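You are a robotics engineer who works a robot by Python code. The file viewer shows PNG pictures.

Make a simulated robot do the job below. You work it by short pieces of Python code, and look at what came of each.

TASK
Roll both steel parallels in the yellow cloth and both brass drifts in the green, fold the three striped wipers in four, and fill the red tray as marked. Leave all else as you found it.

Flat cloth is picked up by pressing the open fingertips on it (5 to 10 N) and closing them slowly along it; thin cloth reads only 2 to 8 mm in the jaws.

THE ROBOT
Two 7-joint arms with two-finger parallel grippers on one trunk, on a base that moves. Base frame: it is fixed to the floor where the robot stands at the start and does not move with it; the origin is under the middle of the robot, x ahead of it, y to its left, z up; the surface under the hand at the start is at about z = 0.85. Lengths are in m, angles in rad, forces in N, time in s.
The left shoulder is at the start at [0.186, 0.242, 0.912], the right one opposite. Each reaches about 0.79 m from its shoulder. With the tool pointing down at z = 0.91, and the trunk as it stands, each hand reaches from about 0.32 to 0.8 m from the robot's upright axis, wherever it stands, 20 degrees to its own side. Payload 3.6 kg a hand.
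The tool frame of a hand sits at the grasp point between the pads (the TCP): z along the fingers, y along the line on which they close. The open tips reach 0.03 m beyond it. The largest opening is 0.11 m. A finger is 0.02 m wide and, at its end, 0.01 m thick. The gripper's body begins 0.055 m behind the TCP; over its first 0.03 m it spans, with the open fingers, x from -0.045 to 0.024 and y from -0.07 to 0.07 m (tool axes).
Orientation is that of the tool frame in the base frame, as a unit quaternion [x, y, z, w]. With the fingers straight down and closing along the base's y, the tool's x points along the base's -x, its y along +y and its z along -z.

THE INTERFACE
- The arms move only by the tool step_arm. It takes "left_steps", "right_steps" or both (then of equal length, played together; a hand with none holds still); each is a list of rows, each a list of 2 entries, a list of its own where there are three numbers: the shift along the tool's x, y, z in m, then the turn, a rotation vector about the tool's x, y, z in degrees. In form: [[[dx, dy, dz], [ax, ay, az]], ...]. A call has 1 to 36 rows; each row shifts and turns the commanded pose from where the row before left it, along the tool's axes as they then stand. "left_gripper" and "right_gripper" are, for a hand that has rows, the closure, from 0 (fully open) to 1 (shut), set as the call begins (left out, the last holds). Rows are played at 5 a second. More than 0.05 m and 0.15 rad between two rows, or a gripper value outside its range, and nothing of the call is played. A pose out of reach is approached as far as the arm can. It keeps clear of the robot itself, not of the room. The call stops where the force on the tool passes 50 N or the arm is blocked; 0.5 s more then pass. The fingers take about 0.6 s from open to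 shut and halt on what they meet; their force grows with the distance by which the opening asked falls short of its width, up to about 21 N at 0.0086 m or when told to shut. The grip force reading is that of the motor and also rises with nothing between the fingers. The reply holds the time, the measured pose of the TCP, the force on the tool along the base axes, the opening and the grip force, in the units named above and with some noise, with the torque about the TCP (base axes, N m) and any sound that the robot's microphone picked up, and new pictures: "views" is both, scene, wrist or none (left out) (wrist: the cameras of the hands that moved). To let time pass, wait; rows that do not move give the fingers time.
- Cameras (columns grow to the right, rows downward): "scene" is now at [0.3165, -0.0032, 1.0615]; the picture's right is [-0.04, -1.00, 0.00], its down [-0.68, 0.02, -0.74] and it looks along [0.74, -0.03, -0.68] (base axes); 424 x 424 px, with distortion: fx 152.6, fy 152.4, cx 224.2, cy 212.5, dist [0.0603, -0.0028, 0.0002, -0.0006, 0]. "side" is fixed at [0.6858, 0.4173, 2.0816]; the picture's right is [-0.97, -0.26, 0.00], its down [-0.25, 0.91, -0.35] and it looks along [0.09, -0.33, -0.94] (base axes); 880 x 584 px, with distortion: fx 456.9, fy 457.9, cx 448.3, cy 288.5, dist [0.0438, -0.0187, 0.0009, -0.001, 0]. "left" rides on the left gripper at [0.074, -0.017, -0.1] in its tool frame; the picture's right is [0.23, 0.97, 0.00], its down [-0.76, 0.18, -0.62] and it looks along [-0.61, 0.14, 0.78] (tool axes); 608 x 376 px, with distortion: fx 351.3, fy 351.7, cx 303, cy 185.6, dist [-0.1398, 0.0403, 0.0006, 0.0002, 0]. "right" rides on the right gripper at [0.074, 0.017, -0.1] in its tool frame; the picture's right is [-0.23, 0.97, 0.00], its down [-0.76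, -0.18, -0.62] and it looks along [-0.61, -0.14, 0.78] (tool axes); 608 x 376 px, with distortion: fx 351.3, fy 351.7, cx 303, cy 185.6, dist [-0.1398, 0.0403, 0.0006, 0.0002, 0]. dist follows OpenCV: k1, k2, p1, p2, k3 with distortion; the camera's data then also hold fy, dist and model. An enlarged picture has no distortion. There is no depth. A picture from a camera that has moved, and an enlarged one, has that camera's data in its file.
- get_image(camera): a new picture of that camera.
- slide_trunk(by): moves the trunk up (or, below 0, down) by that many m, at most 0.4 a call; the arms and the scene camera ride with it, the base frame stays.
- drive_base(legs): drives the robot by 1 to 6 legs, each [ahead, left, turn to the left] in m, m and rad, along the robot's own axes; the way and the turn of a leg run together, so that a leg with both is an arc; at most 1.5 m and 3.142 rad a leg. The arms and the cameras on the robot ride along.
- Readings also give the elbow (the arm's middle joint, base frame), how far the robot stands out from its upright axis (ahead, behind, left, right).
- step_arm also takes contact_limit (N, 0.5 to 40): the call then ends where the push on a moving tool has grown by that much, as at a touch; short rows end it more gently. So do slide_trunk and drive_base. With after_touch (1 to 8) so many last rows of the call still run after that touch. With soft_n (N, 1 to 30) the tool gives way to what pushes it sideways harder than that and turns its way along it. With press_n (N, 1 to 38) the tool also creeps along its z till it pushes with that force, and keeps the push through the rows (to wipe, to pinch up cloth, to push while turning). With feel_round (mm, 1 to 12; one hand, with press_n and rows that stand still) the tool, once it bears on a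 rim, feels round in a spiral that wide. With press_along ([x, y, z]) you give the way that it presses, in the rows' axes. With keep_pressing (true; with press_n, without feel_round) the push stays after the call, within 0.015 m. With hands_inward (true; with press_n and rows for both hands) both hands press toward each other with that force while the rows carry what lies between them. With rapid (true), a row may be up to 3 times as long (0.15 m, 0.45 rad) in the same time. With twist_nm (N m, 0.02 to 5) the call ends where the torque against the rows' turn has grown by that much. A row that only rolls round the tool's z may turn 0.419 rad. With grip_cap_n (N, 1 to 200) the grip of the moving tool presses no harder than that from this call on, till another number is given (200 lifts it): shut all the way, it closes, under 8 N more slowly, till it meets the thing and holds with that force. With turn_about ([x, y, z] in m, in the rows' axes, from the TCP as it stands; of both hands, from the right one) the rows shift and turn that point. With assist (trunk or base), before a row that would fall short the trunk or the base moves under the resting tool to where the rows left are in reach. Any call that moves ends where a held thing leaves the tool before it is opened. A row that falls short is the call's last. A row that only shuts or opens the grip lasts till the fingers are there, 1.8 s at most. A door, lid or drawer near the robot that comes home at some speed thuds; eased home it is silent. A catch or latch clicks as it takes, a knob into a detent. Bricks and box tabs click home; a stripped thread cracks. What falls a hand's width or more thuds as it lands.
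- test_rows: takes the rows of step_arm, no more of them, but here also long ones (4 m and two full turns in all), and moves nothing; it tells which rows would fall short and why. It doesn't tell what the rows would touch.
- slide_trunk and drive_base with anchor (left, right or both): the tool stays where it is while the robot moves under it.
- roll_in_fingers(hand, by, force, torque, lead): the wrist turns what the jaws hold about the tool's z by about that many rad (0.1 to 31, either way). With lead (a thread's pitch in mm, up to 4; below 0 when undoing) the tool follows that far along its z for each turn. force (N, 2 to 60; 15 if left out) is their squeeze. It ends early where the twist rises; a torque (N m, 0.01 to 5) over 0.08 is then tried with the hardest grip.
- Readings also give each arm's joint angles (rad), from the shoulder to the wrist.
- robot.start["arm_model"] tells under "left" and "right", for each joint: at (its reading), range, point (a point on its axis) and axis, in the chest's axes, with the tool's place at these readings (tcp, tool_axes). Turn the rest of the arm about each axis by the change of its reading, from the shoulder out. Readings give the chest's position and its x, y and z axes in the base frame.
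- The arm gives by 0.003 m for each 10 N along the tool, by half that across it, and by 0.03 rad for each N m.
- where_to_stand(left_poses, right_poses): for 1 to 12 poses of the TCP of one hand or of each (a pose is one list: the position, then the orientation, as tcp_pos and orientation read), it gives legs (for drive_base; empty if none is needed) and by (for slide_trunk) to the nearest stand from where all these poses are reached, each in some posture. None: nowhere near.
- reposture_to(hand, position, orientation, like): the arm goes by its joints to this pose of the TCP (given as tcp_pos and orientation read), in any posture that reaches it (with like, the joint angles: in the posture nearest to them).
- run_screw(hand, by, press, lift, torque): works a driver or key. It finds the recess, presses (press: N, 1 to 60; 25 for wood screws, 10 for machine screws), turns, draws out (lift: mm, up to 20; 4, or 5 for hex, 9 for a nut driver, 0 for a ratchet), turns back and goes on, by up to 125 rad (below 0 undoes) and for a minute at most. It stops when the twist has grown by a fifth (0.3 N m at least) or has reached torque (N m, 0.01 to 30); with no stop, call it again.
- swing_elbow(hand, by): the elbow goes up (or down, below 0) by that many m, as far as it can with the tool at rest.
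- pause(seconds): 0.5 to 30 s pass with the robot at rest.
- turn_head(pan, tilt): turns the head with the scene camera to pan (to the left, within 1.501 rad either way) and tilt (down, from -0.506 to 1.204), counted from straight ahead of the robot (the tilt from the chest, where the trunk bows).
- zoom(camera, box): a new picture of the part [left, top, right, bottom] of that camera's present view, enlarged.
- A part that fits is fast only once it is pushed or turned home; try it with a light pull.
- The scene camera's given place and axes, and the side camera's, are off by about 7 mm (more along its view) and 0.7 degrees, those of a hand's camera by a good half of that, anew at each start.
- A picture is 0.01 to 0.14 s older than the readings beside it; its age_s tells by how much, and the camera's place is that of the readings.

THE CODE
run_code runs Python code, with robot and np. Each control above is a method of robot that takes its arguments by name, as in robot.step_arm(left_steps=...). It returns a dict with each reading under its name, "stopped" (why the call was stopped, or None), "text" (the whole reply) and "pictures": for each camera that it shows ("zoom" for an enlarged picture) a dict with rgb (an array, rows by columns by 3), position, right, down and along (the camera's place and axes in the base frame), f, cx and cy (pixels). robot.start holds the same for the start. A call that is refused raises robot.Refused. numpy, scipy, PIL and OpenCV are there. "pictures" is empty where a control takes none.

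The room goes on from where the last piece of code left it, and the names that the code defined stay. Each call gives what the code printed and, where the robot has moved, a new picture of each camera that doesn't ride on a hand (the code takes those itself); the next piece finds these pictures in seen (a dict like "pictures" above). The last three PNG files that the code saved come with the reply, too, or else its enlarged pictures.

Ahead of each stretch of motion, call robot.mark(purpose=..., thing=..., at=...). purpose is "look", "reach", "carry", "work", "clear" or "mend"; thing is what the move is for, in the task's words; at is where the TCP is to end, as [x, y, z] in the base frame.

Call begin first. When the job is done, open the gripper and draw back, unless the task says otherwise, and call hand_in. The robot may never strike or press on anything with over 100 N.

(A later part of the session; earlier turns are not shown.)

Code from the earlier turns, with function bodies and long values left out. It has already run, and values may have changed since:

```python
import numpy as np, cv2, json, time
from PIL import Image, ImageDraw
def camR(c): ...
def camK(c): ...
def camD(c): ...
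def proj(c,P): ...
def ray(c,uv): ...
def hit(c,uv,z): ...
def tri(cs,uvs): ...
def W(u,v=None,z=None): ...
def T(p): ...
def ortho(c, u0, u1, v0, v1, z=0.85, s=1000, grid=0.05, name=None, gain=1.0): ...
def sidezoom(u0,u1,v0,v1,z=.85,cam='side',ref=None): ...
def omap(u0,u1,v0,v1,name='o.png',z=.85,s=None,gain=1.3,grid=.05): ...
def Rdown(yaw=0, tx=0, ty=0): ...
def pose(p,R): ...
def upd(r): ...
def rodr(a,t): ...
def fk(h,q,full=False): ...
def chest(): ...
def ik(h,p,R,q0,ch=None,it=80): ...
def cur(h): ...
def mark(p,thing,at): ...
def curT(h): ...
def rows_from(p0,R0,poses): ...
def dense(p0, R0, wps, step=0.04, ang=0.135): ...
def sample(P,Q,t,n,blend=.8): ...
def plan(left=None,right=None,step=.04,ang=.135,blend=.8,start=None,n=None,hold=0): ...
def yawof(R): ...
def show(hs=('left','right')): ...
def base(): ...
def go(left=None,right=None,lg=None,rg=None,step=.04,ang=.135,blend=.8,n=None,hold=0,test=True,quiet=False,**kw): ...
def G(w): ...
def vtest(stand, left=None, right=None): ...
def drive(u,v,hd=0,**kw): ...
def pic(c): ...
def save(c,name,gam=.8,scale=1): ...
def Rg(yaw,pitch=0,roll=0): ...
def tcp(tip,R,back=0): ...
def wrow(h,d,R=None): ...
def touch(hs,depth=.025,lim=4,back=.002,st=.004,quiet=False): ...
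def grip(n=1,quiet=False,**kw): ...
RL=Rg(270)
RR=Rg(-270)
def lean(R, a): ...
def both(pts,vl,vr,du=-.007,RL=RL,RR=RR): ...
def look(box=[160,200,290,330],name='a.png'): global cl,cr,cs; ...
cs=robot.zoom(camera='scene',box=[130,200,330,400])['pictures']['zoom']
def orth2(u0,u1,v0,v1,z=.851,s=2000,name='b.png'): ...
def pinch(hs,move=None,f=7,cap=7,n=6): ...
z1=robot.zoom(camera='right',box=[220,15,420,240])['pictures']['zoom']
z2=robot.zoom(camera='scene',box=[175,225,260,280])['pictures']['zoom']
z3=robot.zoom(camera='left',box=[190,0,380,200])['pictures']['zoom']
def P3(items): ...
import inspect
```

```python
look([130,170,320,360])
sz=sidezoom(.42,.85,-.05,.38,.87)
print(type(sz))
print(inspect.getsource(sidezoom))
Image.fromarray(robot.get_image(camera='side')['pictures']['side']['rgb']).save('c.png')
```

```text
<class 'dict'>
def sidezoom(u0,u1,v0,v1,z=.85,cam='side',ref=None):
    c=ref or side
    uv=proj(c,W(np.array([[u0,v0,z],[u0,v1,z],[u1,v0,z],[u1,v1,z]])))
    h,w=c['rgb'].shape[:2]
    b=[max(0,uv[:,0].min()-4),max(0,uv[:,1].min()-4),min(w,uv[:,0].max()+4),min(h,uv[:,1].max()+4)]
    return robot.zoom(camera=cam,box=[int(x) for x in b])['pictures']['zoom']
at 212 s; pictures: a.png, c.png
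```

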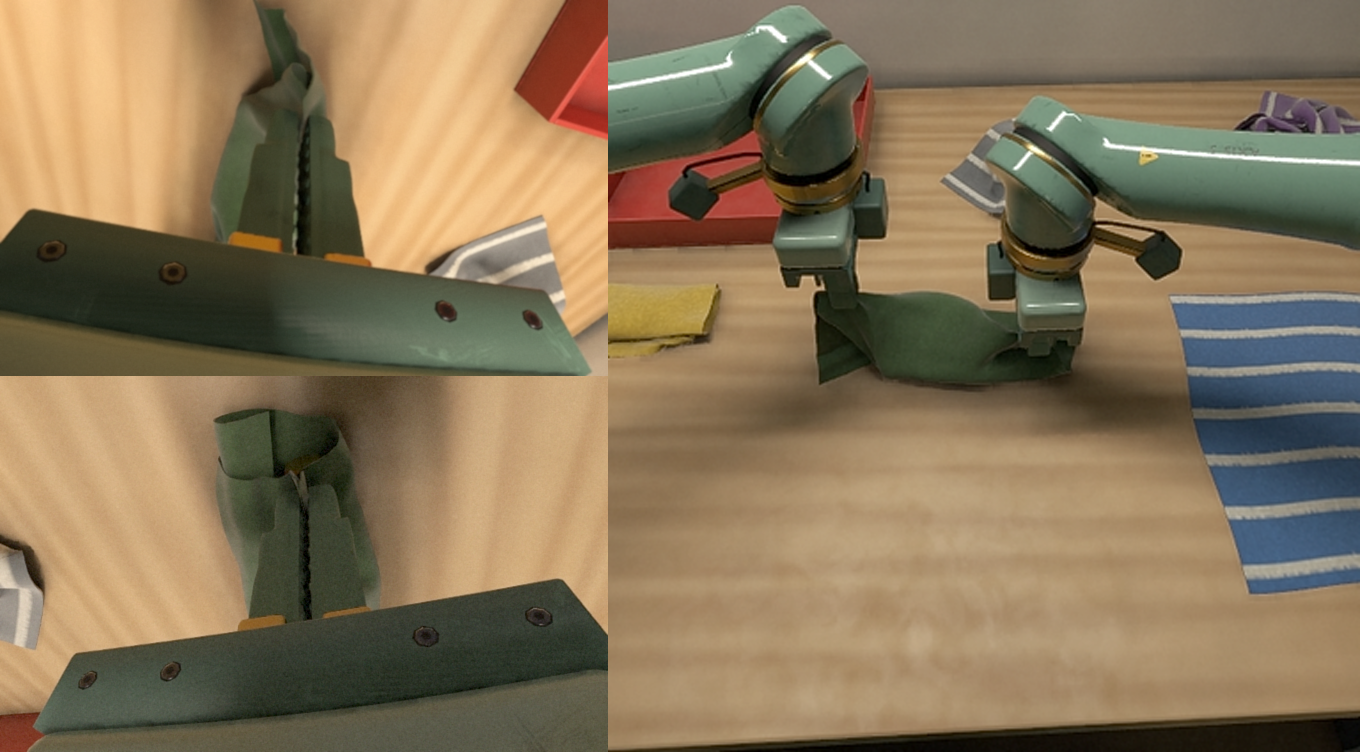

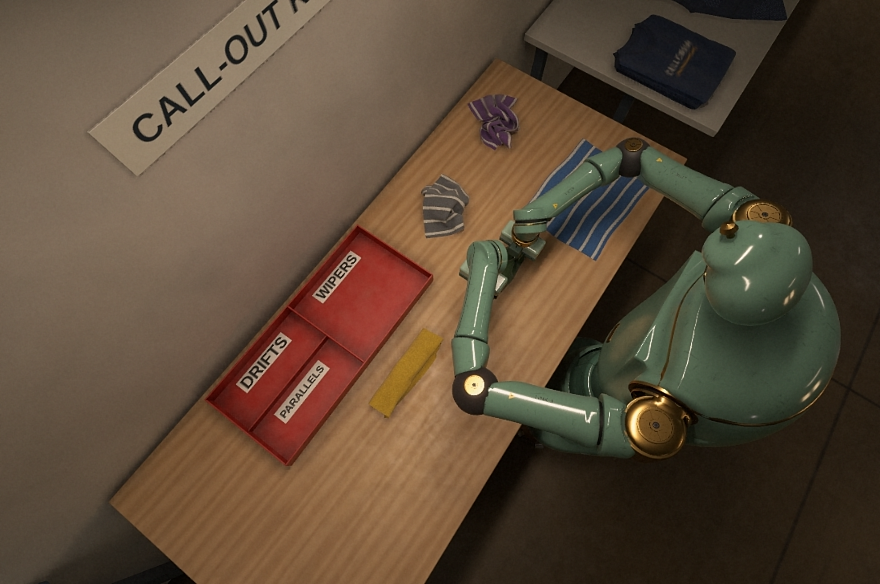

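```python
z1=robot.zoom(camera='right',box=[190,10,400,170])['pictures']['zoom']
z2=robot.zoom(camera='left',box=[180,0,400,260])['pictures']['zoom']
z3=robot.zoom(camera='scene',box=[172,228,258,280])['pictures']['zoom']
save(z1,'a.png',.6,1);save(z2,'b.png',.7,1);save(z3,'c.png',.65,1)
print(z1['rgb'].shape,z2['rgb'].shape,z3['rgb'].shape)
```

```text
(378, 608, 3) (378, 608, 3) (424, 424, 3)
at 212 s; pictures: a.png, b.png, c.png
```

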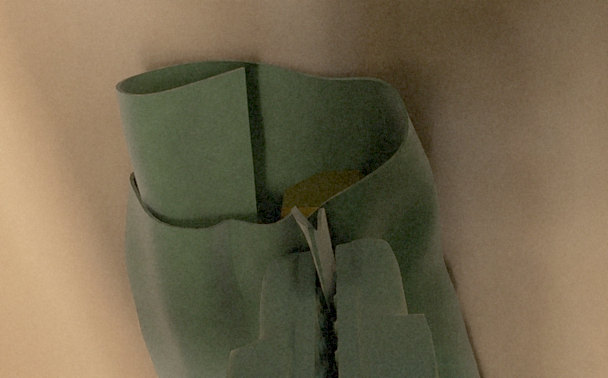

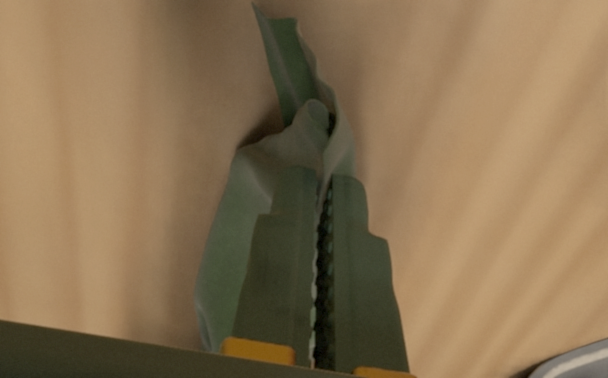

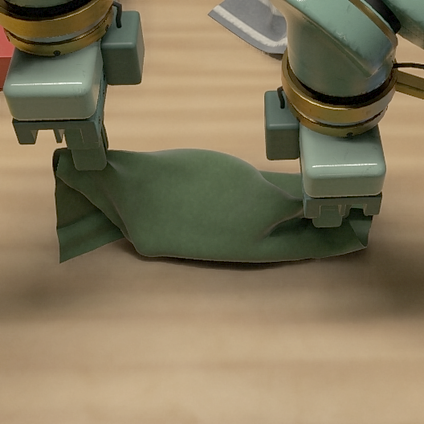

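```python
mark('mend','green cloth',[.60,.245,.90])
r=go(left=[([.635,.244,.945],RL),([.595,.245,.905],RL)],right=[([.612,.076,.915],RR),([.572,.072,.905],RR)],step=.014,hold=1)
look([150,200,290,340])
```

```text
t 214.1 rows 8 {"left joints allow a turn about the tool's z of": [5.585, -0.873], "right joints allow a turn about the tool's z of": [0.873, -5.76]}
left uvz [0.5953 0.2453 0.9051] yaw -90.1 z [ 0. -0. -1.] F [ 0.9 -0.3 -0.1] open 0.0034 gf 5.5 q [ 1.38  0.55 -1.6   1.87 -2.43  1.77  2.36]
right uvz [0.5717 0.072  0.9048] yaw 89.9 z [ 0. -0. -1.] F [ 0.3  0.3 -0.3] open 0.0022 gf 20.6 q [ 1.39  0.44 -1.63  1.89 -2.45  1.79  2.48]
at 214 s; pictures: scene, side, a.png
```

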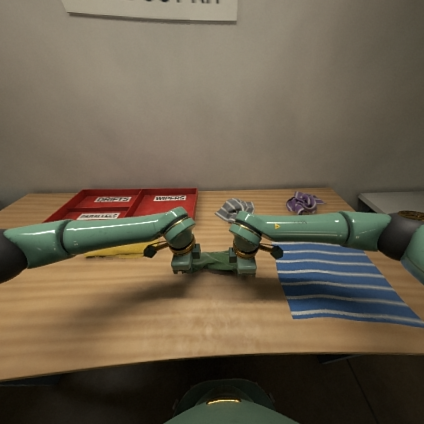

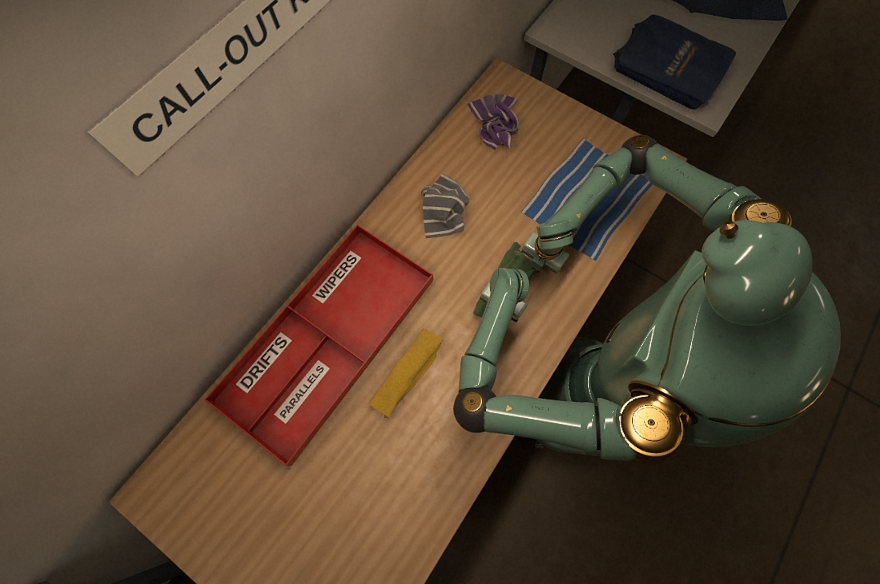

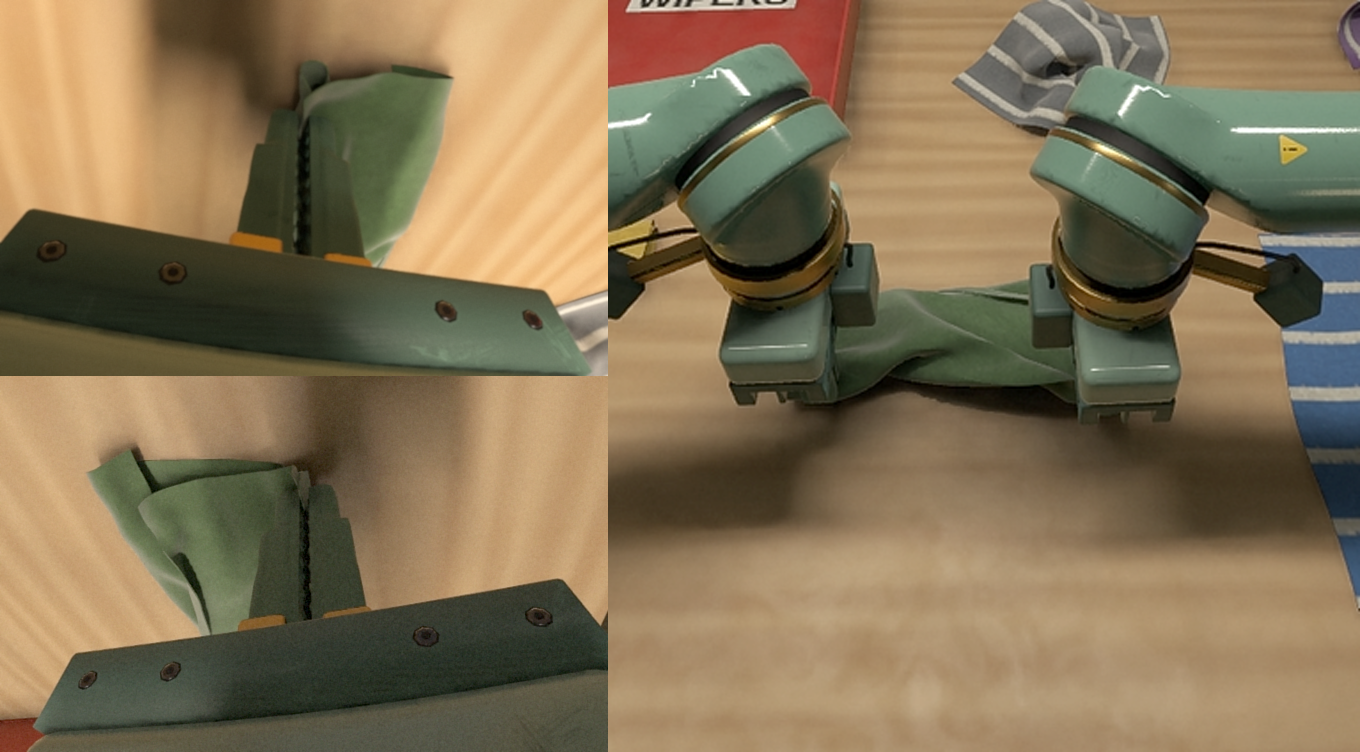

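```python
z1=robot.zoom(camera='right',box=[70,50,370,270])['pictures']['zoom']
z2=robot.zoom(camera='left',box=[230,40,490,270])['pictures']['zoom']
z3=robot.zoom(camera='scene',box=[184,240,250,284])['pictures']['zoom']
z4=sidezoom(.55,.74,.02,.30,.86)
g=lambda c,k:(255*(c['rgb']/255.)**k).astype(np.uint8)
Image.fromarray(np.hstack([g(z2,.75),g(z1,.65)])).save('a.png')
save(z3,'b.png',.65,2);save(z4,'c.png',.65,1)
```

```text
at 214 s; pictures: a.png, b.png, c.png
```

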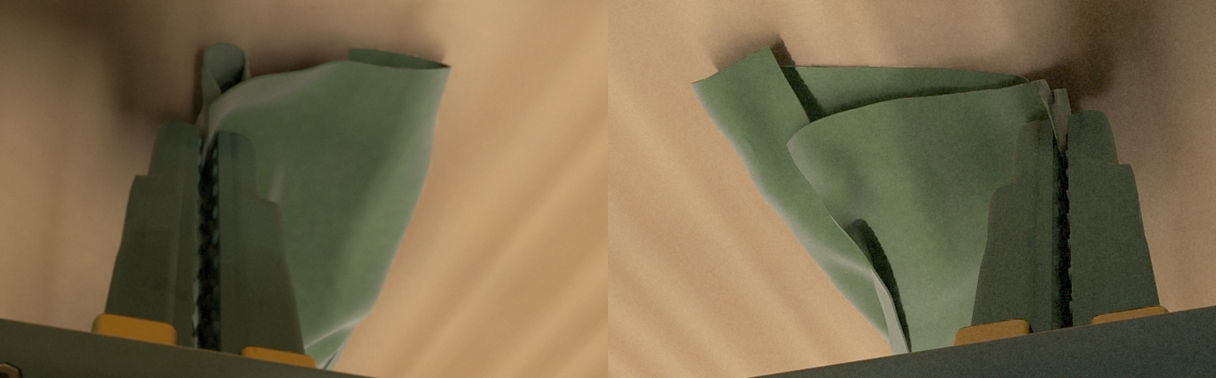

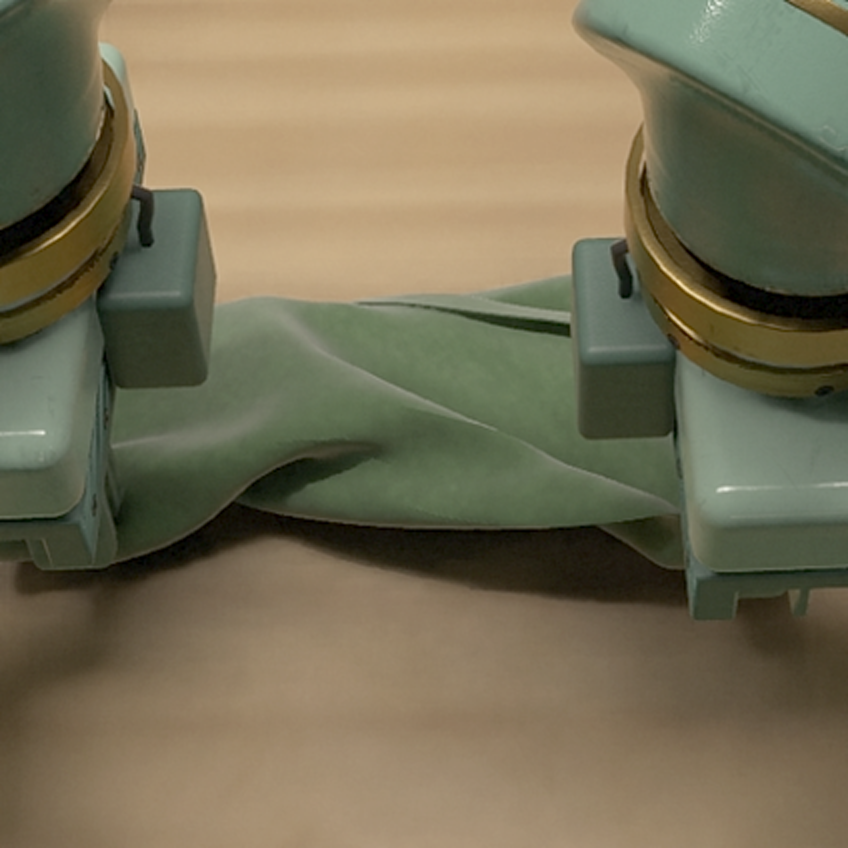

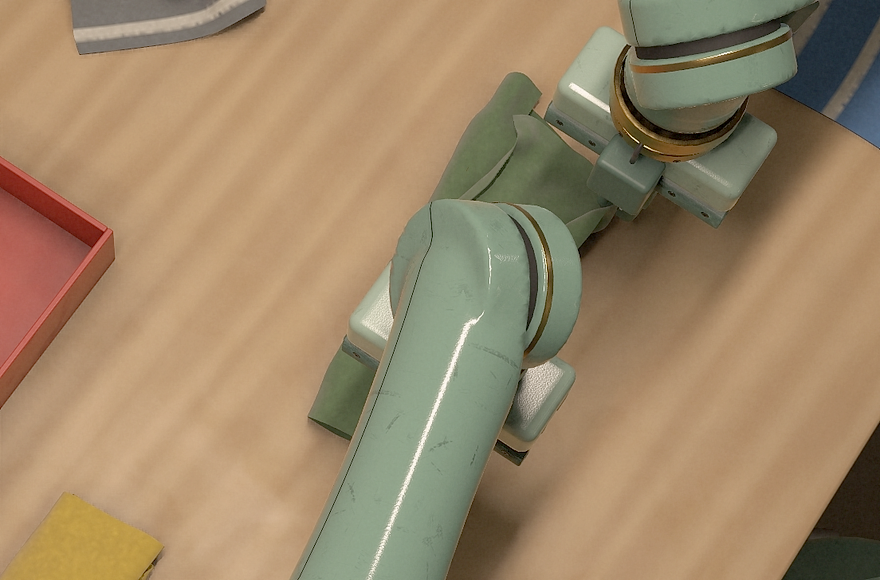

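```python
print('R corner',P3([(z1,(790-608,143)),(z4,(514,117))]))
print('inner R corner',P3([(z1,(770-608,48)),(z4,(541,92))]))
print('L fold',P3([(z2,(449,67)),(z4,(308,417))]))
print('L fold hit',T(hit(z2,[449,67],.853)),'hem end',T(hit(z2,[350,49],.851)),T(hit(z2,[375,305],.853)),T(hit(z2,[355,328],.853)))
for z in(.86,.87,.88):
    print(z,'R corner',T(hit(z1,[182,143],z)),'lip',T(hit(z1,[245,228],z)),T(hit(z1,[285,330],z)),'scene lip',T(hit(z3,[565/2,312/2],z)),T(hit(z3,[440/2,303/2],z)))
orth2(.54,.74,-.0,.16,z=.868,s=3000)
```

```text
R corner (array([0.6601, 0.0548, 0.8612]), array([38.3, 16.8]))
inner R corner (array([0.6559, 0.0287, 0.8535]), array([46.4, 18.4]))
L fold (array([0.6675, 0.2718, 0.8375]), array([9.7, 4.9]))
L fold hit [[0.6588 0.2789 0.853 ]] hem end [[0.6299 0.2768 0.851 ]] [[0.678  0.1844 0.853 ]] [[0.6755 0.17   0.853 ]]
0.86 R corner [[0.6505 0.0586 0.86  ]] lip [[0.6466 0.0919 0.86  ]] [[0.6539 0.1412 0.86  ]] scene lip [[0.657  0.1089 0.86  ]] [[0.6614 0.1465 0.86  ]]
0.87 R corner [[0.6439 0.0544 0.87  ]] lip [[0.6403 0.0854 0.87  ]] [[0.6471 0.1313 0.87  ]] scene lip [[0.6505 0.1094 0.87  ]] [[0.6549 0.1463 0.87  ]]
0.88 R corner [[0.6373 0.0502 0.88  ]] lip [[0.634  0.0789 0.88  ]] [[0.6403 0.1214 0.88  ]] scene lip [[0.6441 0.11   0.88  ]] [[0.6484 0.1461 0.88  ]]
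at 214 s; pictures: b.png
```

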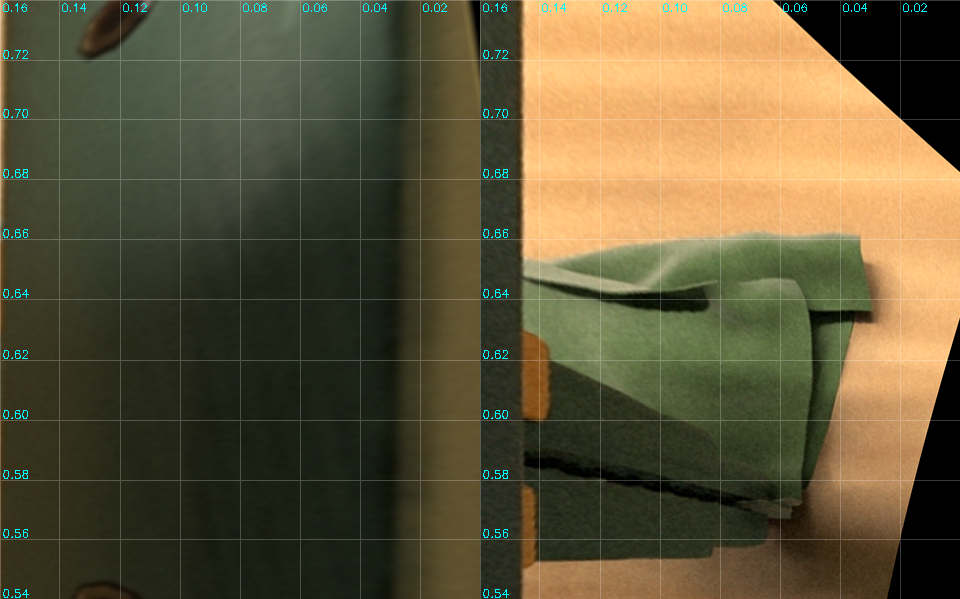

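```python
mark('mend','green cloth',[.646,.263,.8825])
r=go(left=[([.596,.246,.915],RL),([.605,.250,.925],RL),([.640,.262,.915],RL),([.646,.263,.897],RL)],lg=G(.030),step=.016)
look([150,200,290,340])
```

```text
t 215.7 rows 6 {"left joints allow a turn about the tool's z of": [5.411, -1.047]}
left uvz [0.6461 0.2628 0.8977] yaw -90.2 z [-0. -0. -1.] F [0.3 0.  0. ] open 0.0304 gf 0.1 q [ 1.39  0.52 -1.58  1.66 -2.37  1.72  2.19]
at 216 s; pictures: scene, side, a.png
```

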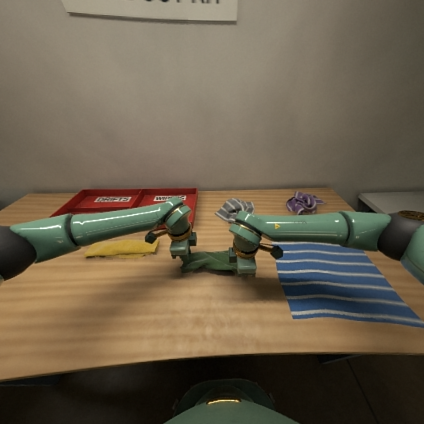

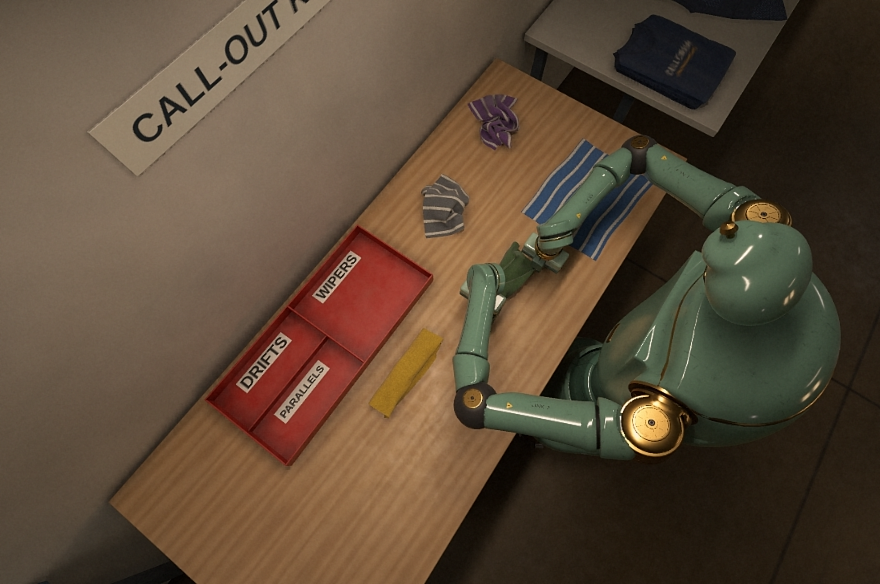

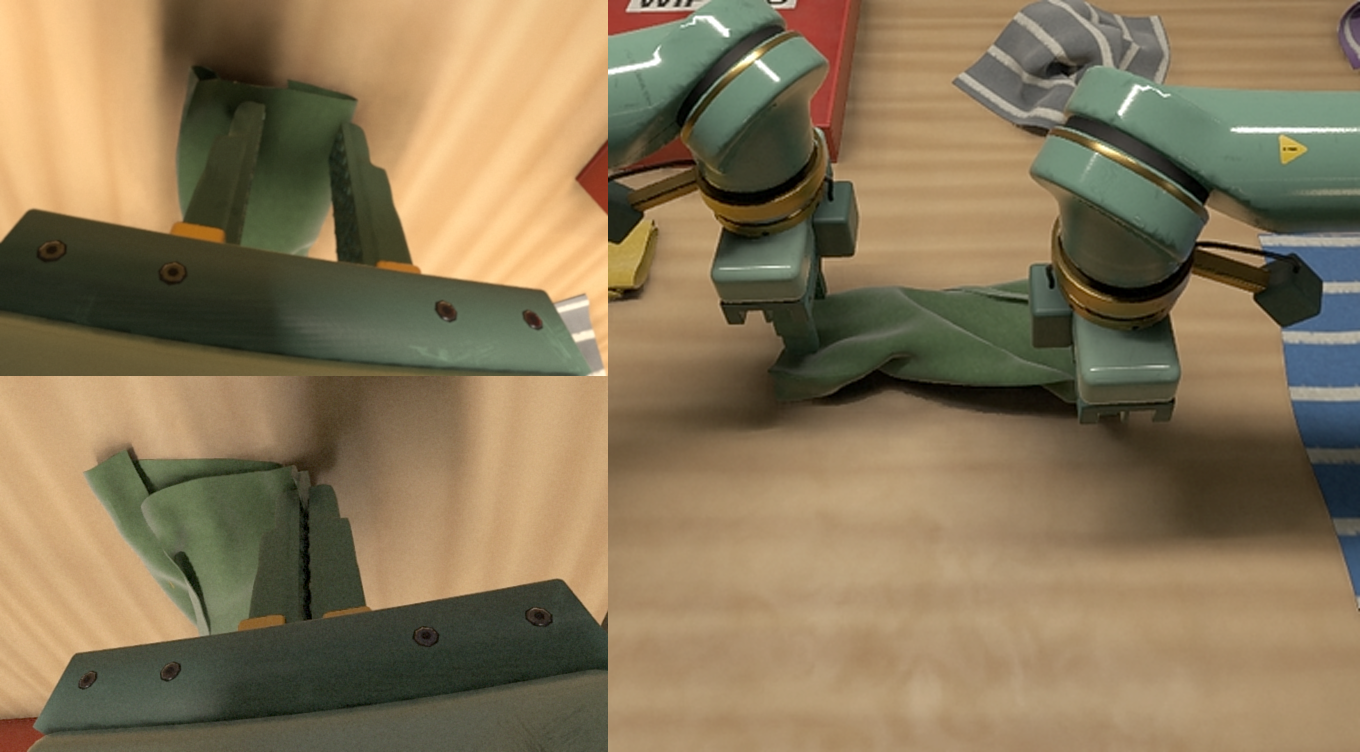

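```python
r=go(left=[([.646,.265,.8825],RL)],step=.008,quiet=True)
pinch(['left'],cap=20,n=4)
look([150,200,290,340])
```

```text
left uvz [0.6454 0.2648 0.8818] yaw -89.6 z [ 0.  0. -1.] F [-0.9  0.3  6.2] open 0.0022 gf 4.4 q [ 1.36  0.52 -1.59  1.64 -2.39  1.7   2.21]
at 224 s; pictures: scene, side, a.png
```

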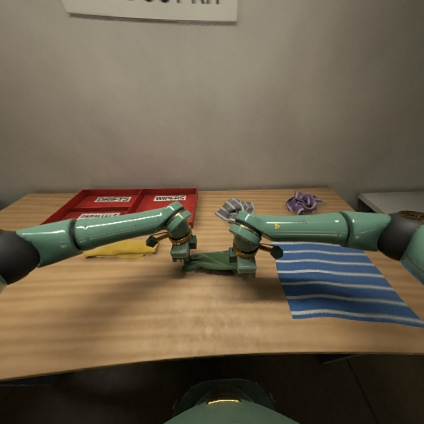

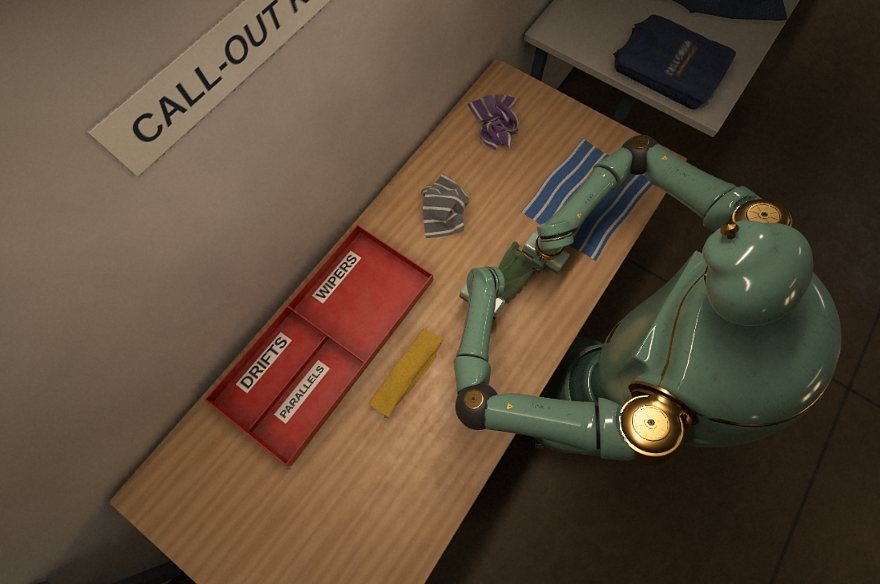

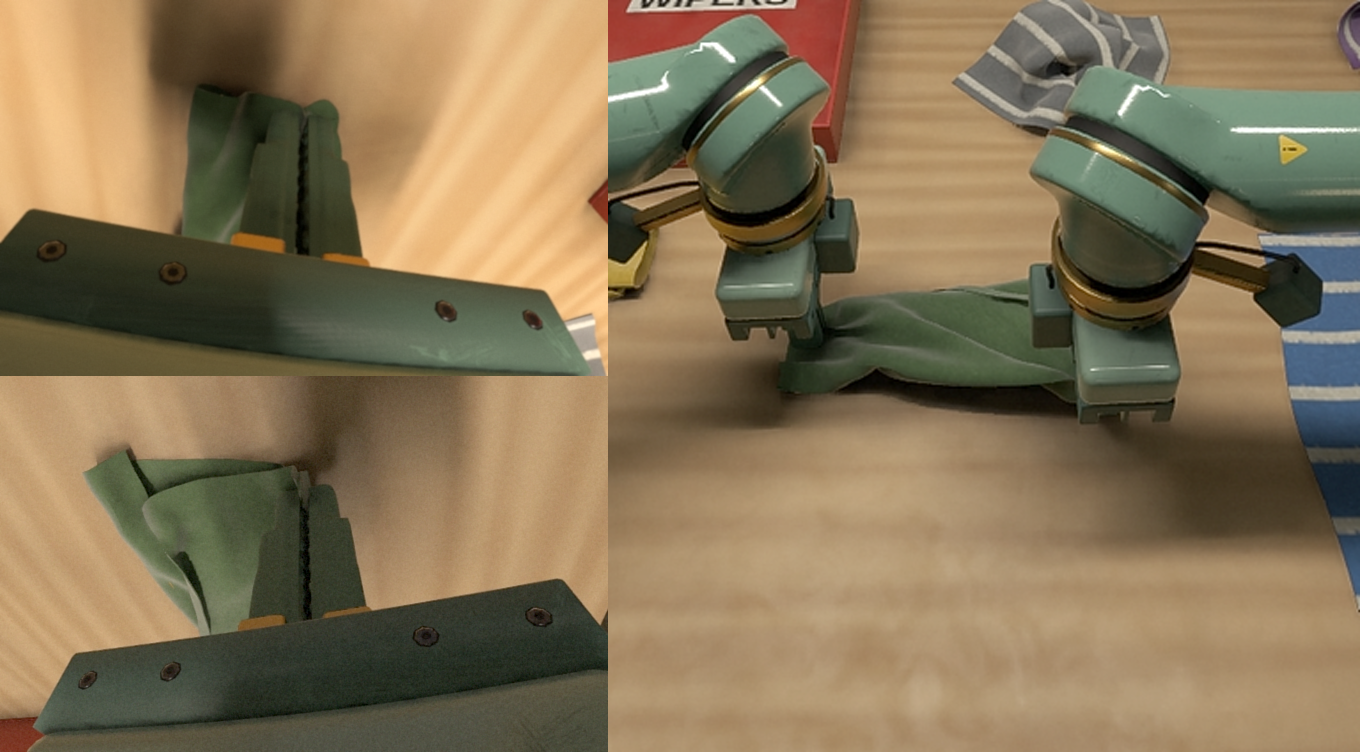

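```python
r=grip(1,left=1,grip_cap_n=200)
print(r['text'])
```

```text
left uvz [0.6455 0.2648 0.8818] yaw -89.6 z [ 0.  0. -1.] F [-0.9  0.3  6.4] open 0.0022 gf 4.4 q [ 1.36  0.52 -1.59  1.64 -2.39  1.7   2.21]
t: 224.0
left_tcp_pos: [0.6971, 0.0293, 0.8818]
left_orientation: [0.817, 0.577, 0.001, 0.0]
left_force: [-0.7, 0.6, 6.4]
left_mean force: [-0.81, 0.63, 6.54]
left_torque: [0.07, 0.14, -0.03]
left_opening: 0.0022
left_finger_force: 4.4
left_joint angles: [1.36, 0.522, -1.587, 1.641, -2.389, 1.695, 2.208]
left_elbow: [0.6459, 0.3091, 1.126]
right_tcp_pos: [0.5618, -0.1267, 0.9051]
right_orientation: [-0.574, 0.819, -0.002, 0.0]
right_force: [0.6, 0.3, -0.3]
right_mean force: [0.58, 0.25, -0.36]
right_torque: [0.0, -0.06, -0.01]
right_opening: 0.0022
right_finger_force: 20.6
right_joint angles: [1.388, 0.44, -1.628, 1.887, -2.45, 1.791, 2.482]
right_elbow: [0.4118, -0.3719, 1.1301]
left joints allow a turn about the tool's z of: [5.411, -1.047]
trunk travel left (down, up): [-0.334, 0.429]
robot x, y, heading: [0.2071, 0.0733, -0.349]
stands out: [0.53, 0.32, 0.43, 0.41]
chest position: [0.2479, 0.0576, 1.221]
chest axes: [[0.9337, -0.3378, -0.1184], [0.3402, 0.9404, 0.0], [0.1114, -0.0403, 0.993]]
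head pan, tilt: [-0.035, 0.74]
at 224 s; pictures: scene, side
```

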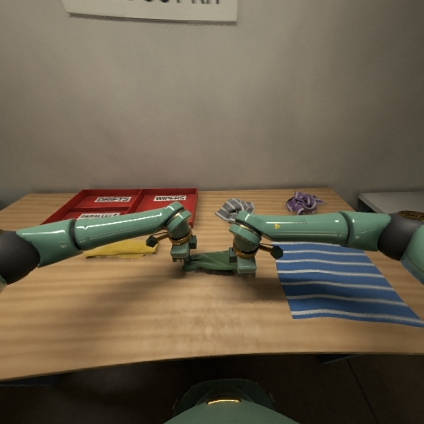

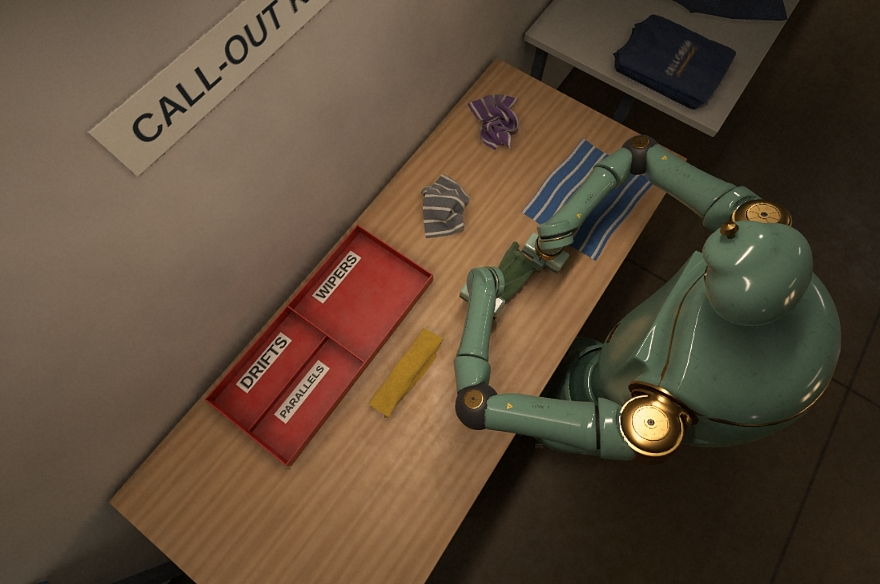

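```python
mark('mend','green cloth',[.68,.265,1.07])
r=go(left=[([.635,.265,.95],RL),([.635,.265,1.0],RL),([.675,.265,1.07],RL)],right=[([.595,.062,.925],RR),([.622,.055,.945],RR),([.662,.052,1.012],RR)],step=.016,hold=1)
look([150,180,290,320])
```

```text
t 227.3 rows 14 {"left joints allow a turn about the tool's z of": [5.061, -1.396], "right joints allow a turn about the tool's z of": [1.222, -5.236]}
left uvz [0.6755 0.2647 1.0669] yaw -90.1 z [ 0. -0. -1.] F [ 0.5 -2.2 -1.2] open 0.0022 gf 4.8 q [ 1.74  0.51 -1.52  1.61 -2.2   2.02  2.  ]
right uvz [0.6624 0.0519 1.012 ] yaw 89.9 z [-0.    0.01 -1.  ] F [-0.1  2.  -0.5] open 0.0022 gf 21.1 q [ 1.63  0.43 -1.54  1.62 -2.24  1.91  2.15]
at 227 s; pictures: scene, side, a.png
```

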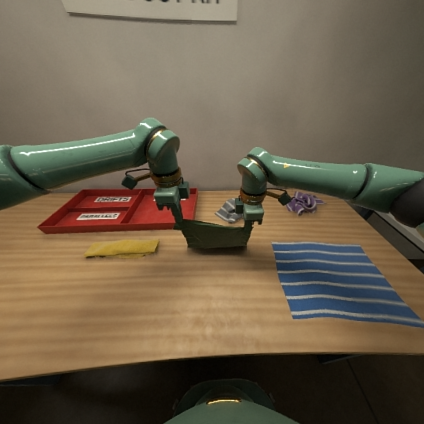

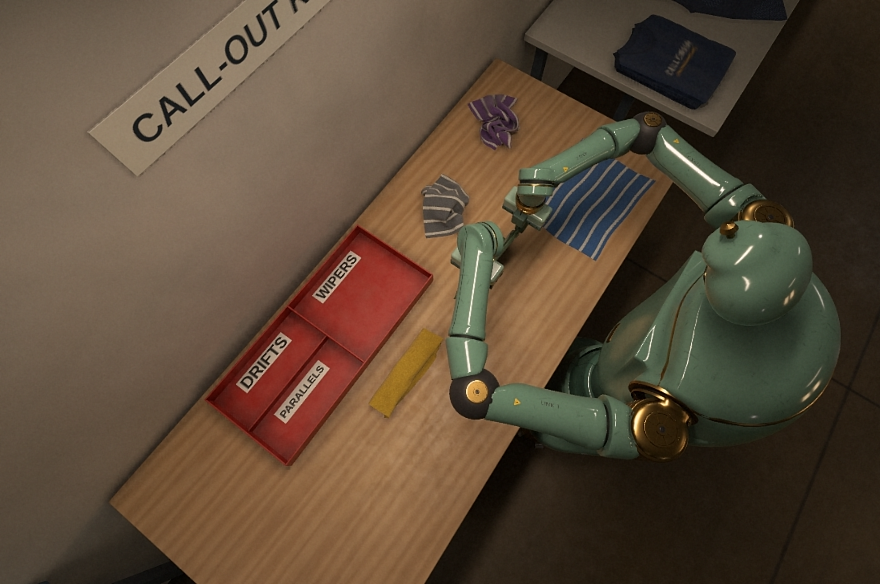

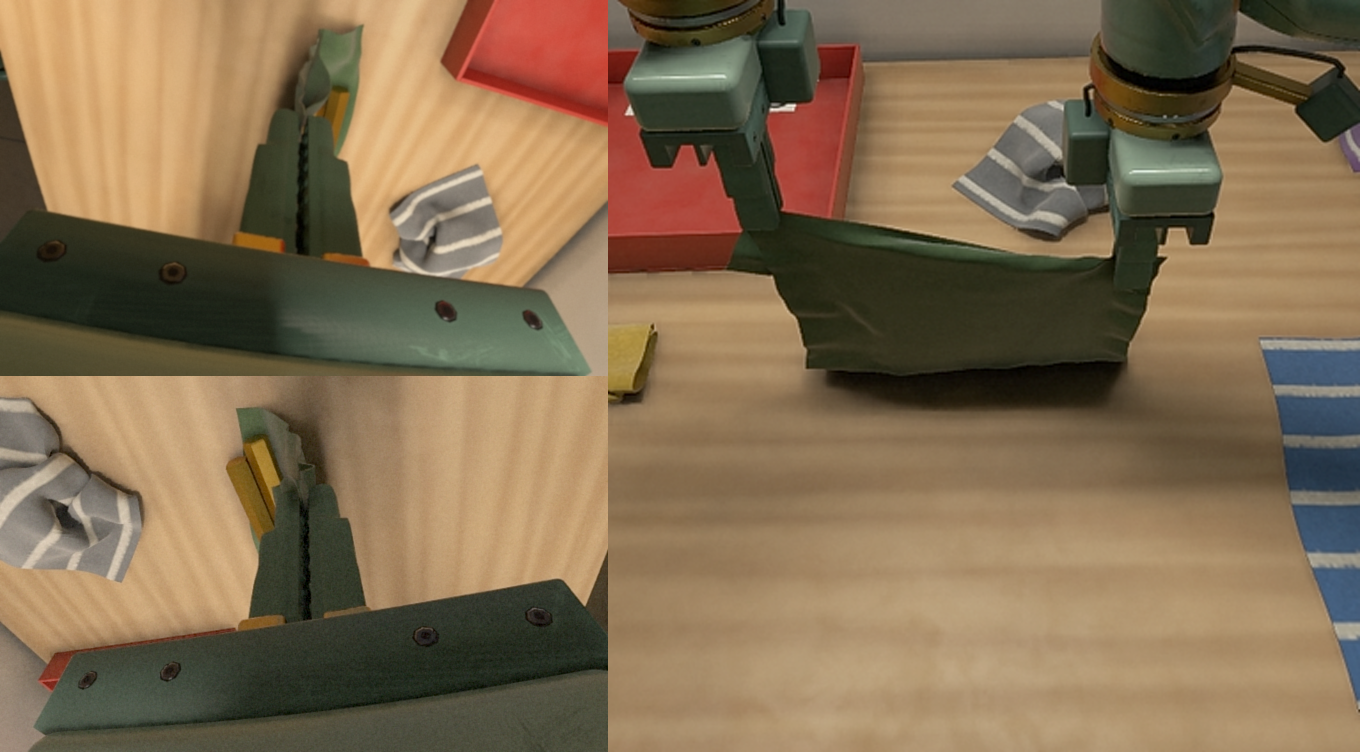

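```python
print({k:v for k,v in robot.start['arm_model']['left'].items()} if 0 else [j['range'] for j in robot.start['arm_model']['left']['joints']] if 'joints' in robot.start['arm_model']['left'] else robot.start['arm_model']['left'])
mark('mend','green cloth',[.715,.26,1.135])
L=[([.715,.258,1.135],Rg(270,-12))];Rr=[([.702,.054,1.085],RR)]
print(T(Rg(270,-12)[:,2]),T(Rg(270,12)[:,2]))
print(vtest((*base()[0][:2],0),left=[([.715,.258,1.135],RL)],right=Rr))
```

```text
{'at': [2.96078, 0.57491, -1.13394, 1.82614, -1.68808, 2.79829, -2.63073], 'range': [[-1.15192, 2.96706], [-0.40143, 2.56563], [-2.56563, 2.56563], [0.03491, 2.51327], [-2.86234, 2.86234], [-2.86234, 2.86234], [-3.00197, 3.00197]], 'point': [[0.0192, 0.1737, 0.0], [0.0192, 0.2417, 0.0], [0.0333, 0.2926, 0.0773], [0.0566, 0.3892, 0.274], [0.0256, 0.3185, 0.3322], [-0.0439, 0.1475, 0.3975], [-0.0179, 0.1471, 0.3491]], 'axis': [[0.0, -1.0, 0.0], [-0.9838, 0.0, 0.1791], [-0.1503, -0.5437, -0.8257], [0.9327, -0.355, 0.064], [0.3553, 0.8732, -0.3337], [0.137, 0.7599, 0.6354], [-0.4736, 0.0071, 0.8807]], 'slides': [False, False, False, False, False, False, False], 'tcp': [0.046, 0.1461, 0.2302], 'tool_axes': [[-0.8808, -0.0024, -0.4736], [0.0012, 1.0, -0.0074], [0.4736, -0.0071, -0.8807]]}
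[-0.     -0.2079 -0.9781] [ 0.      0.2079 -0.9781]
every row is in reach
at 227 s; pictures: scene, side
```

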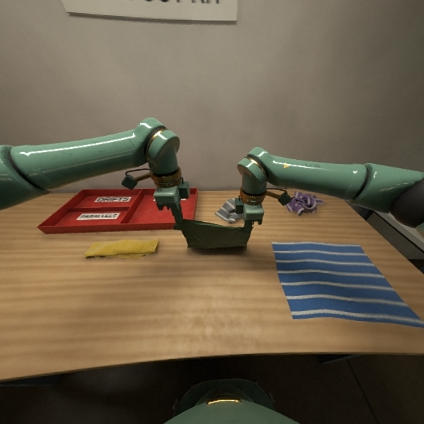

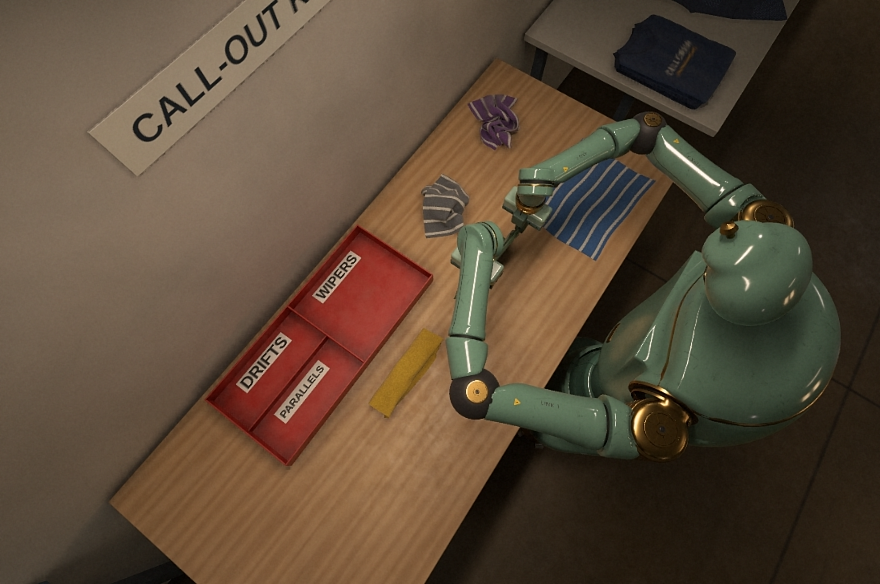

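```python
r=go(left=[([.715,.258,1.135],RL)],right=[([.702,.054,1.082],RR)],step=.014,hold=1)
look([150,160,290,300])
```

```text
t 229.0 rows 7 {"left joints allow a turn about the tool's z of": [4.887, -1.571], "right joints allow a turn about the tool's z of": [1.396, -5.061]}
left uvz [0.7146 0.2581 1.1354] yaw -90.1 z [-0.  0. -1.] F [ 0.5 -0.5  0.1] open 0.0022 gf 4.6 q [ 1.89  0.39 -1.55  1.34 -2.14  2.12  1.8 ]
right uvz [0.7023 0.0535 1.0828] yaw 89.9 z [ 0.  0. -1.] F [-0.2  0.  -0.3] open 0.0022 gf 20.9 q [ 1.79  0.35 -1.54  1.4  -2.16  2.01  1.96]
at 229 s; pictures: scene, side, a.png
```

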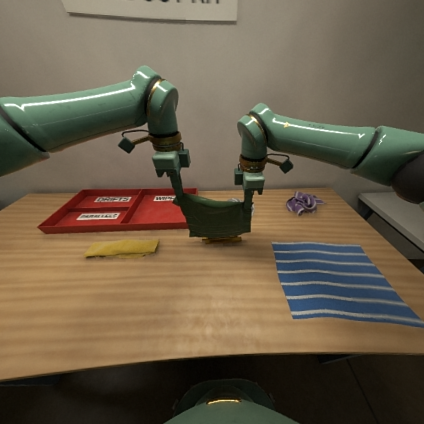

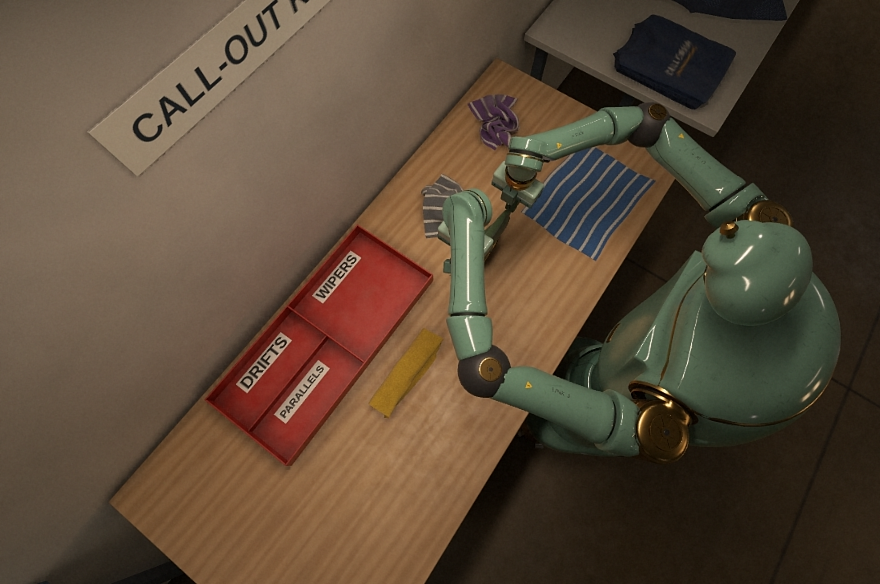

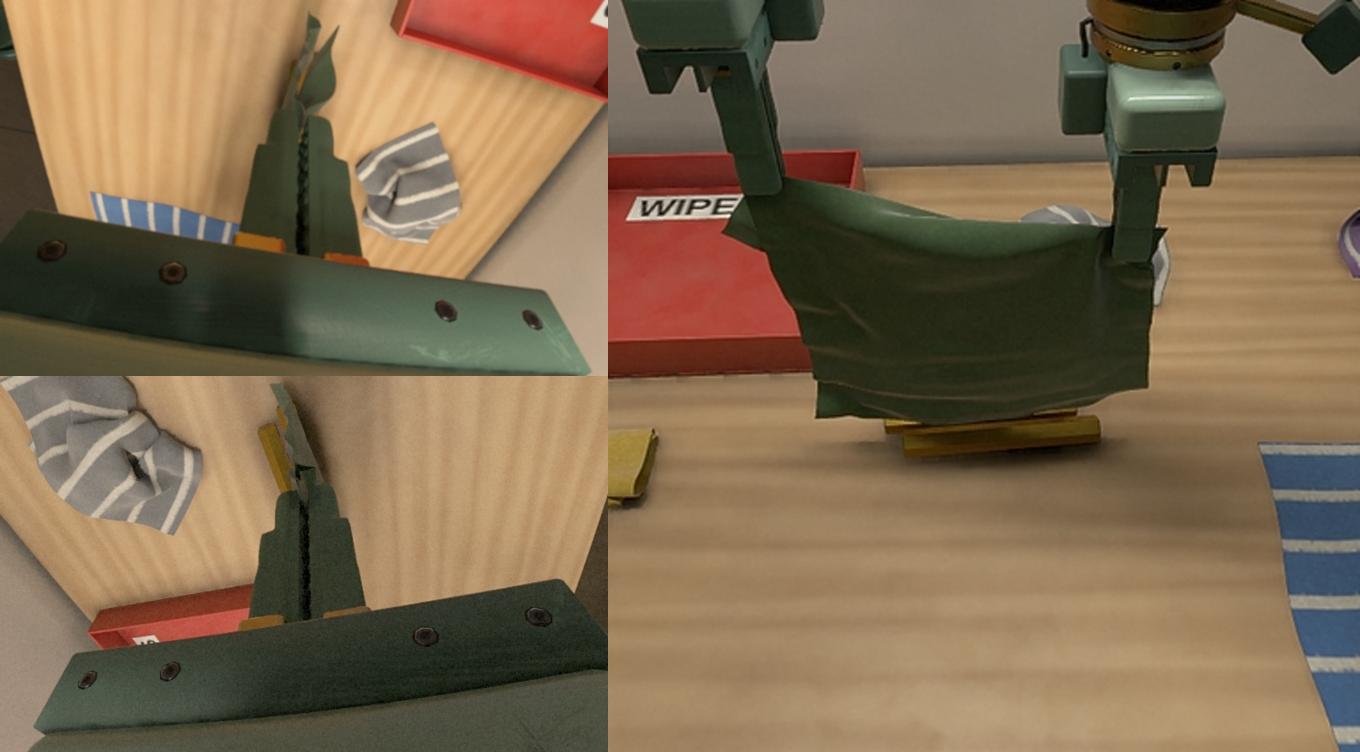

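```python
s=752/cs['rgb'].shape[0]
f=lambda x,y:[(x-608)/s,y/s]
print('near drift bottom edge',T(hit(cs,[f(905,458),f(1100,443)],.85)))
print('far drift left',T(hit(cs,[f(885,434)],.85)))
def hitu(c,uv,u):
    d=T(ray(c,uv));p=T(np.array(c['position']));t=(u-p[0])/d[:,0];return p+d*t[:,None]
print('cloth bottom',hitu(cs,[f(817,417),f(950,424),f(1147,387)],.705))
print('tips',hitu(cs,[f(762,194),f(1132,262)],.698))
print(base())
for us in(.17,.15,.13):
  for u in(.40,.42,.44):
    print(us,u,vtest((us,.139,0),left=[([.6,.26,1.0],RL),([u,.26,.885],RL)],right=[([.6,.04,1.],RR),([u-.008,.035,.885],RR)])[:110])
```

```text
near drift bottom edge [[0.7063 0.199  0.85  ]
 [0.7151 0.0485 0.85  ]]
far drift left [[0.7296 0.2159 0.85  ]]
cloth bottom [[0.705  0.2574 0.9041]
 [0.705  0.1628 0.8917]
 [0.705  0.0224 0.9272]]
tips [[0.698  0.2555 1.1063]
 [0.698  0.0468 1.0508]]
(array([0.1698, 0.1394]), np.float64(-0.0016794788531284133))
0.17 0.4 every row is in reach
0.17 0.42 every row is in reach
0.17 0.44 every row is in reach
0.15 0.4 every row is in reach
0.15 0.42 every row is in reach
0.15 0.44 every row is in reach
0.13 0.4 every row is in reach
0.13 0.42 every row is in reach
0.13 0.44 every row is in reach
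at 232 s; pictures: scene, side
```

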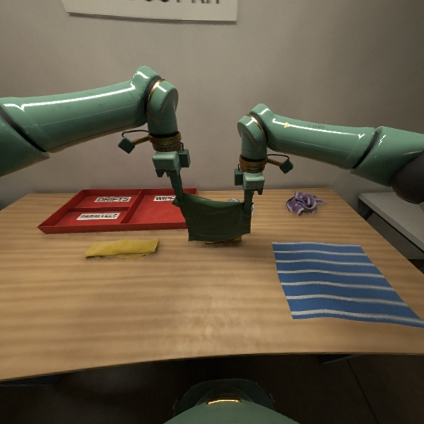

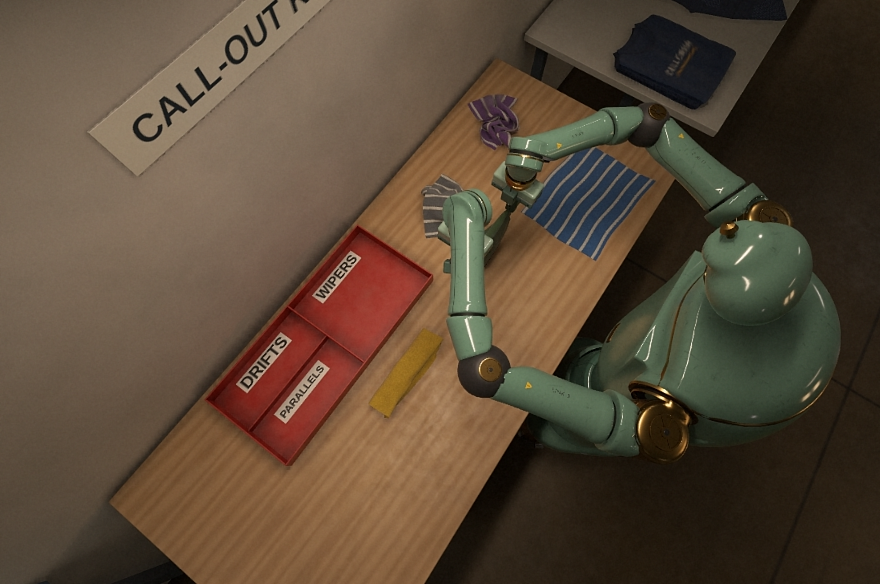

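```python
look([150,160,290,300])
```

```text
at 232 s; pictures: a.png
```

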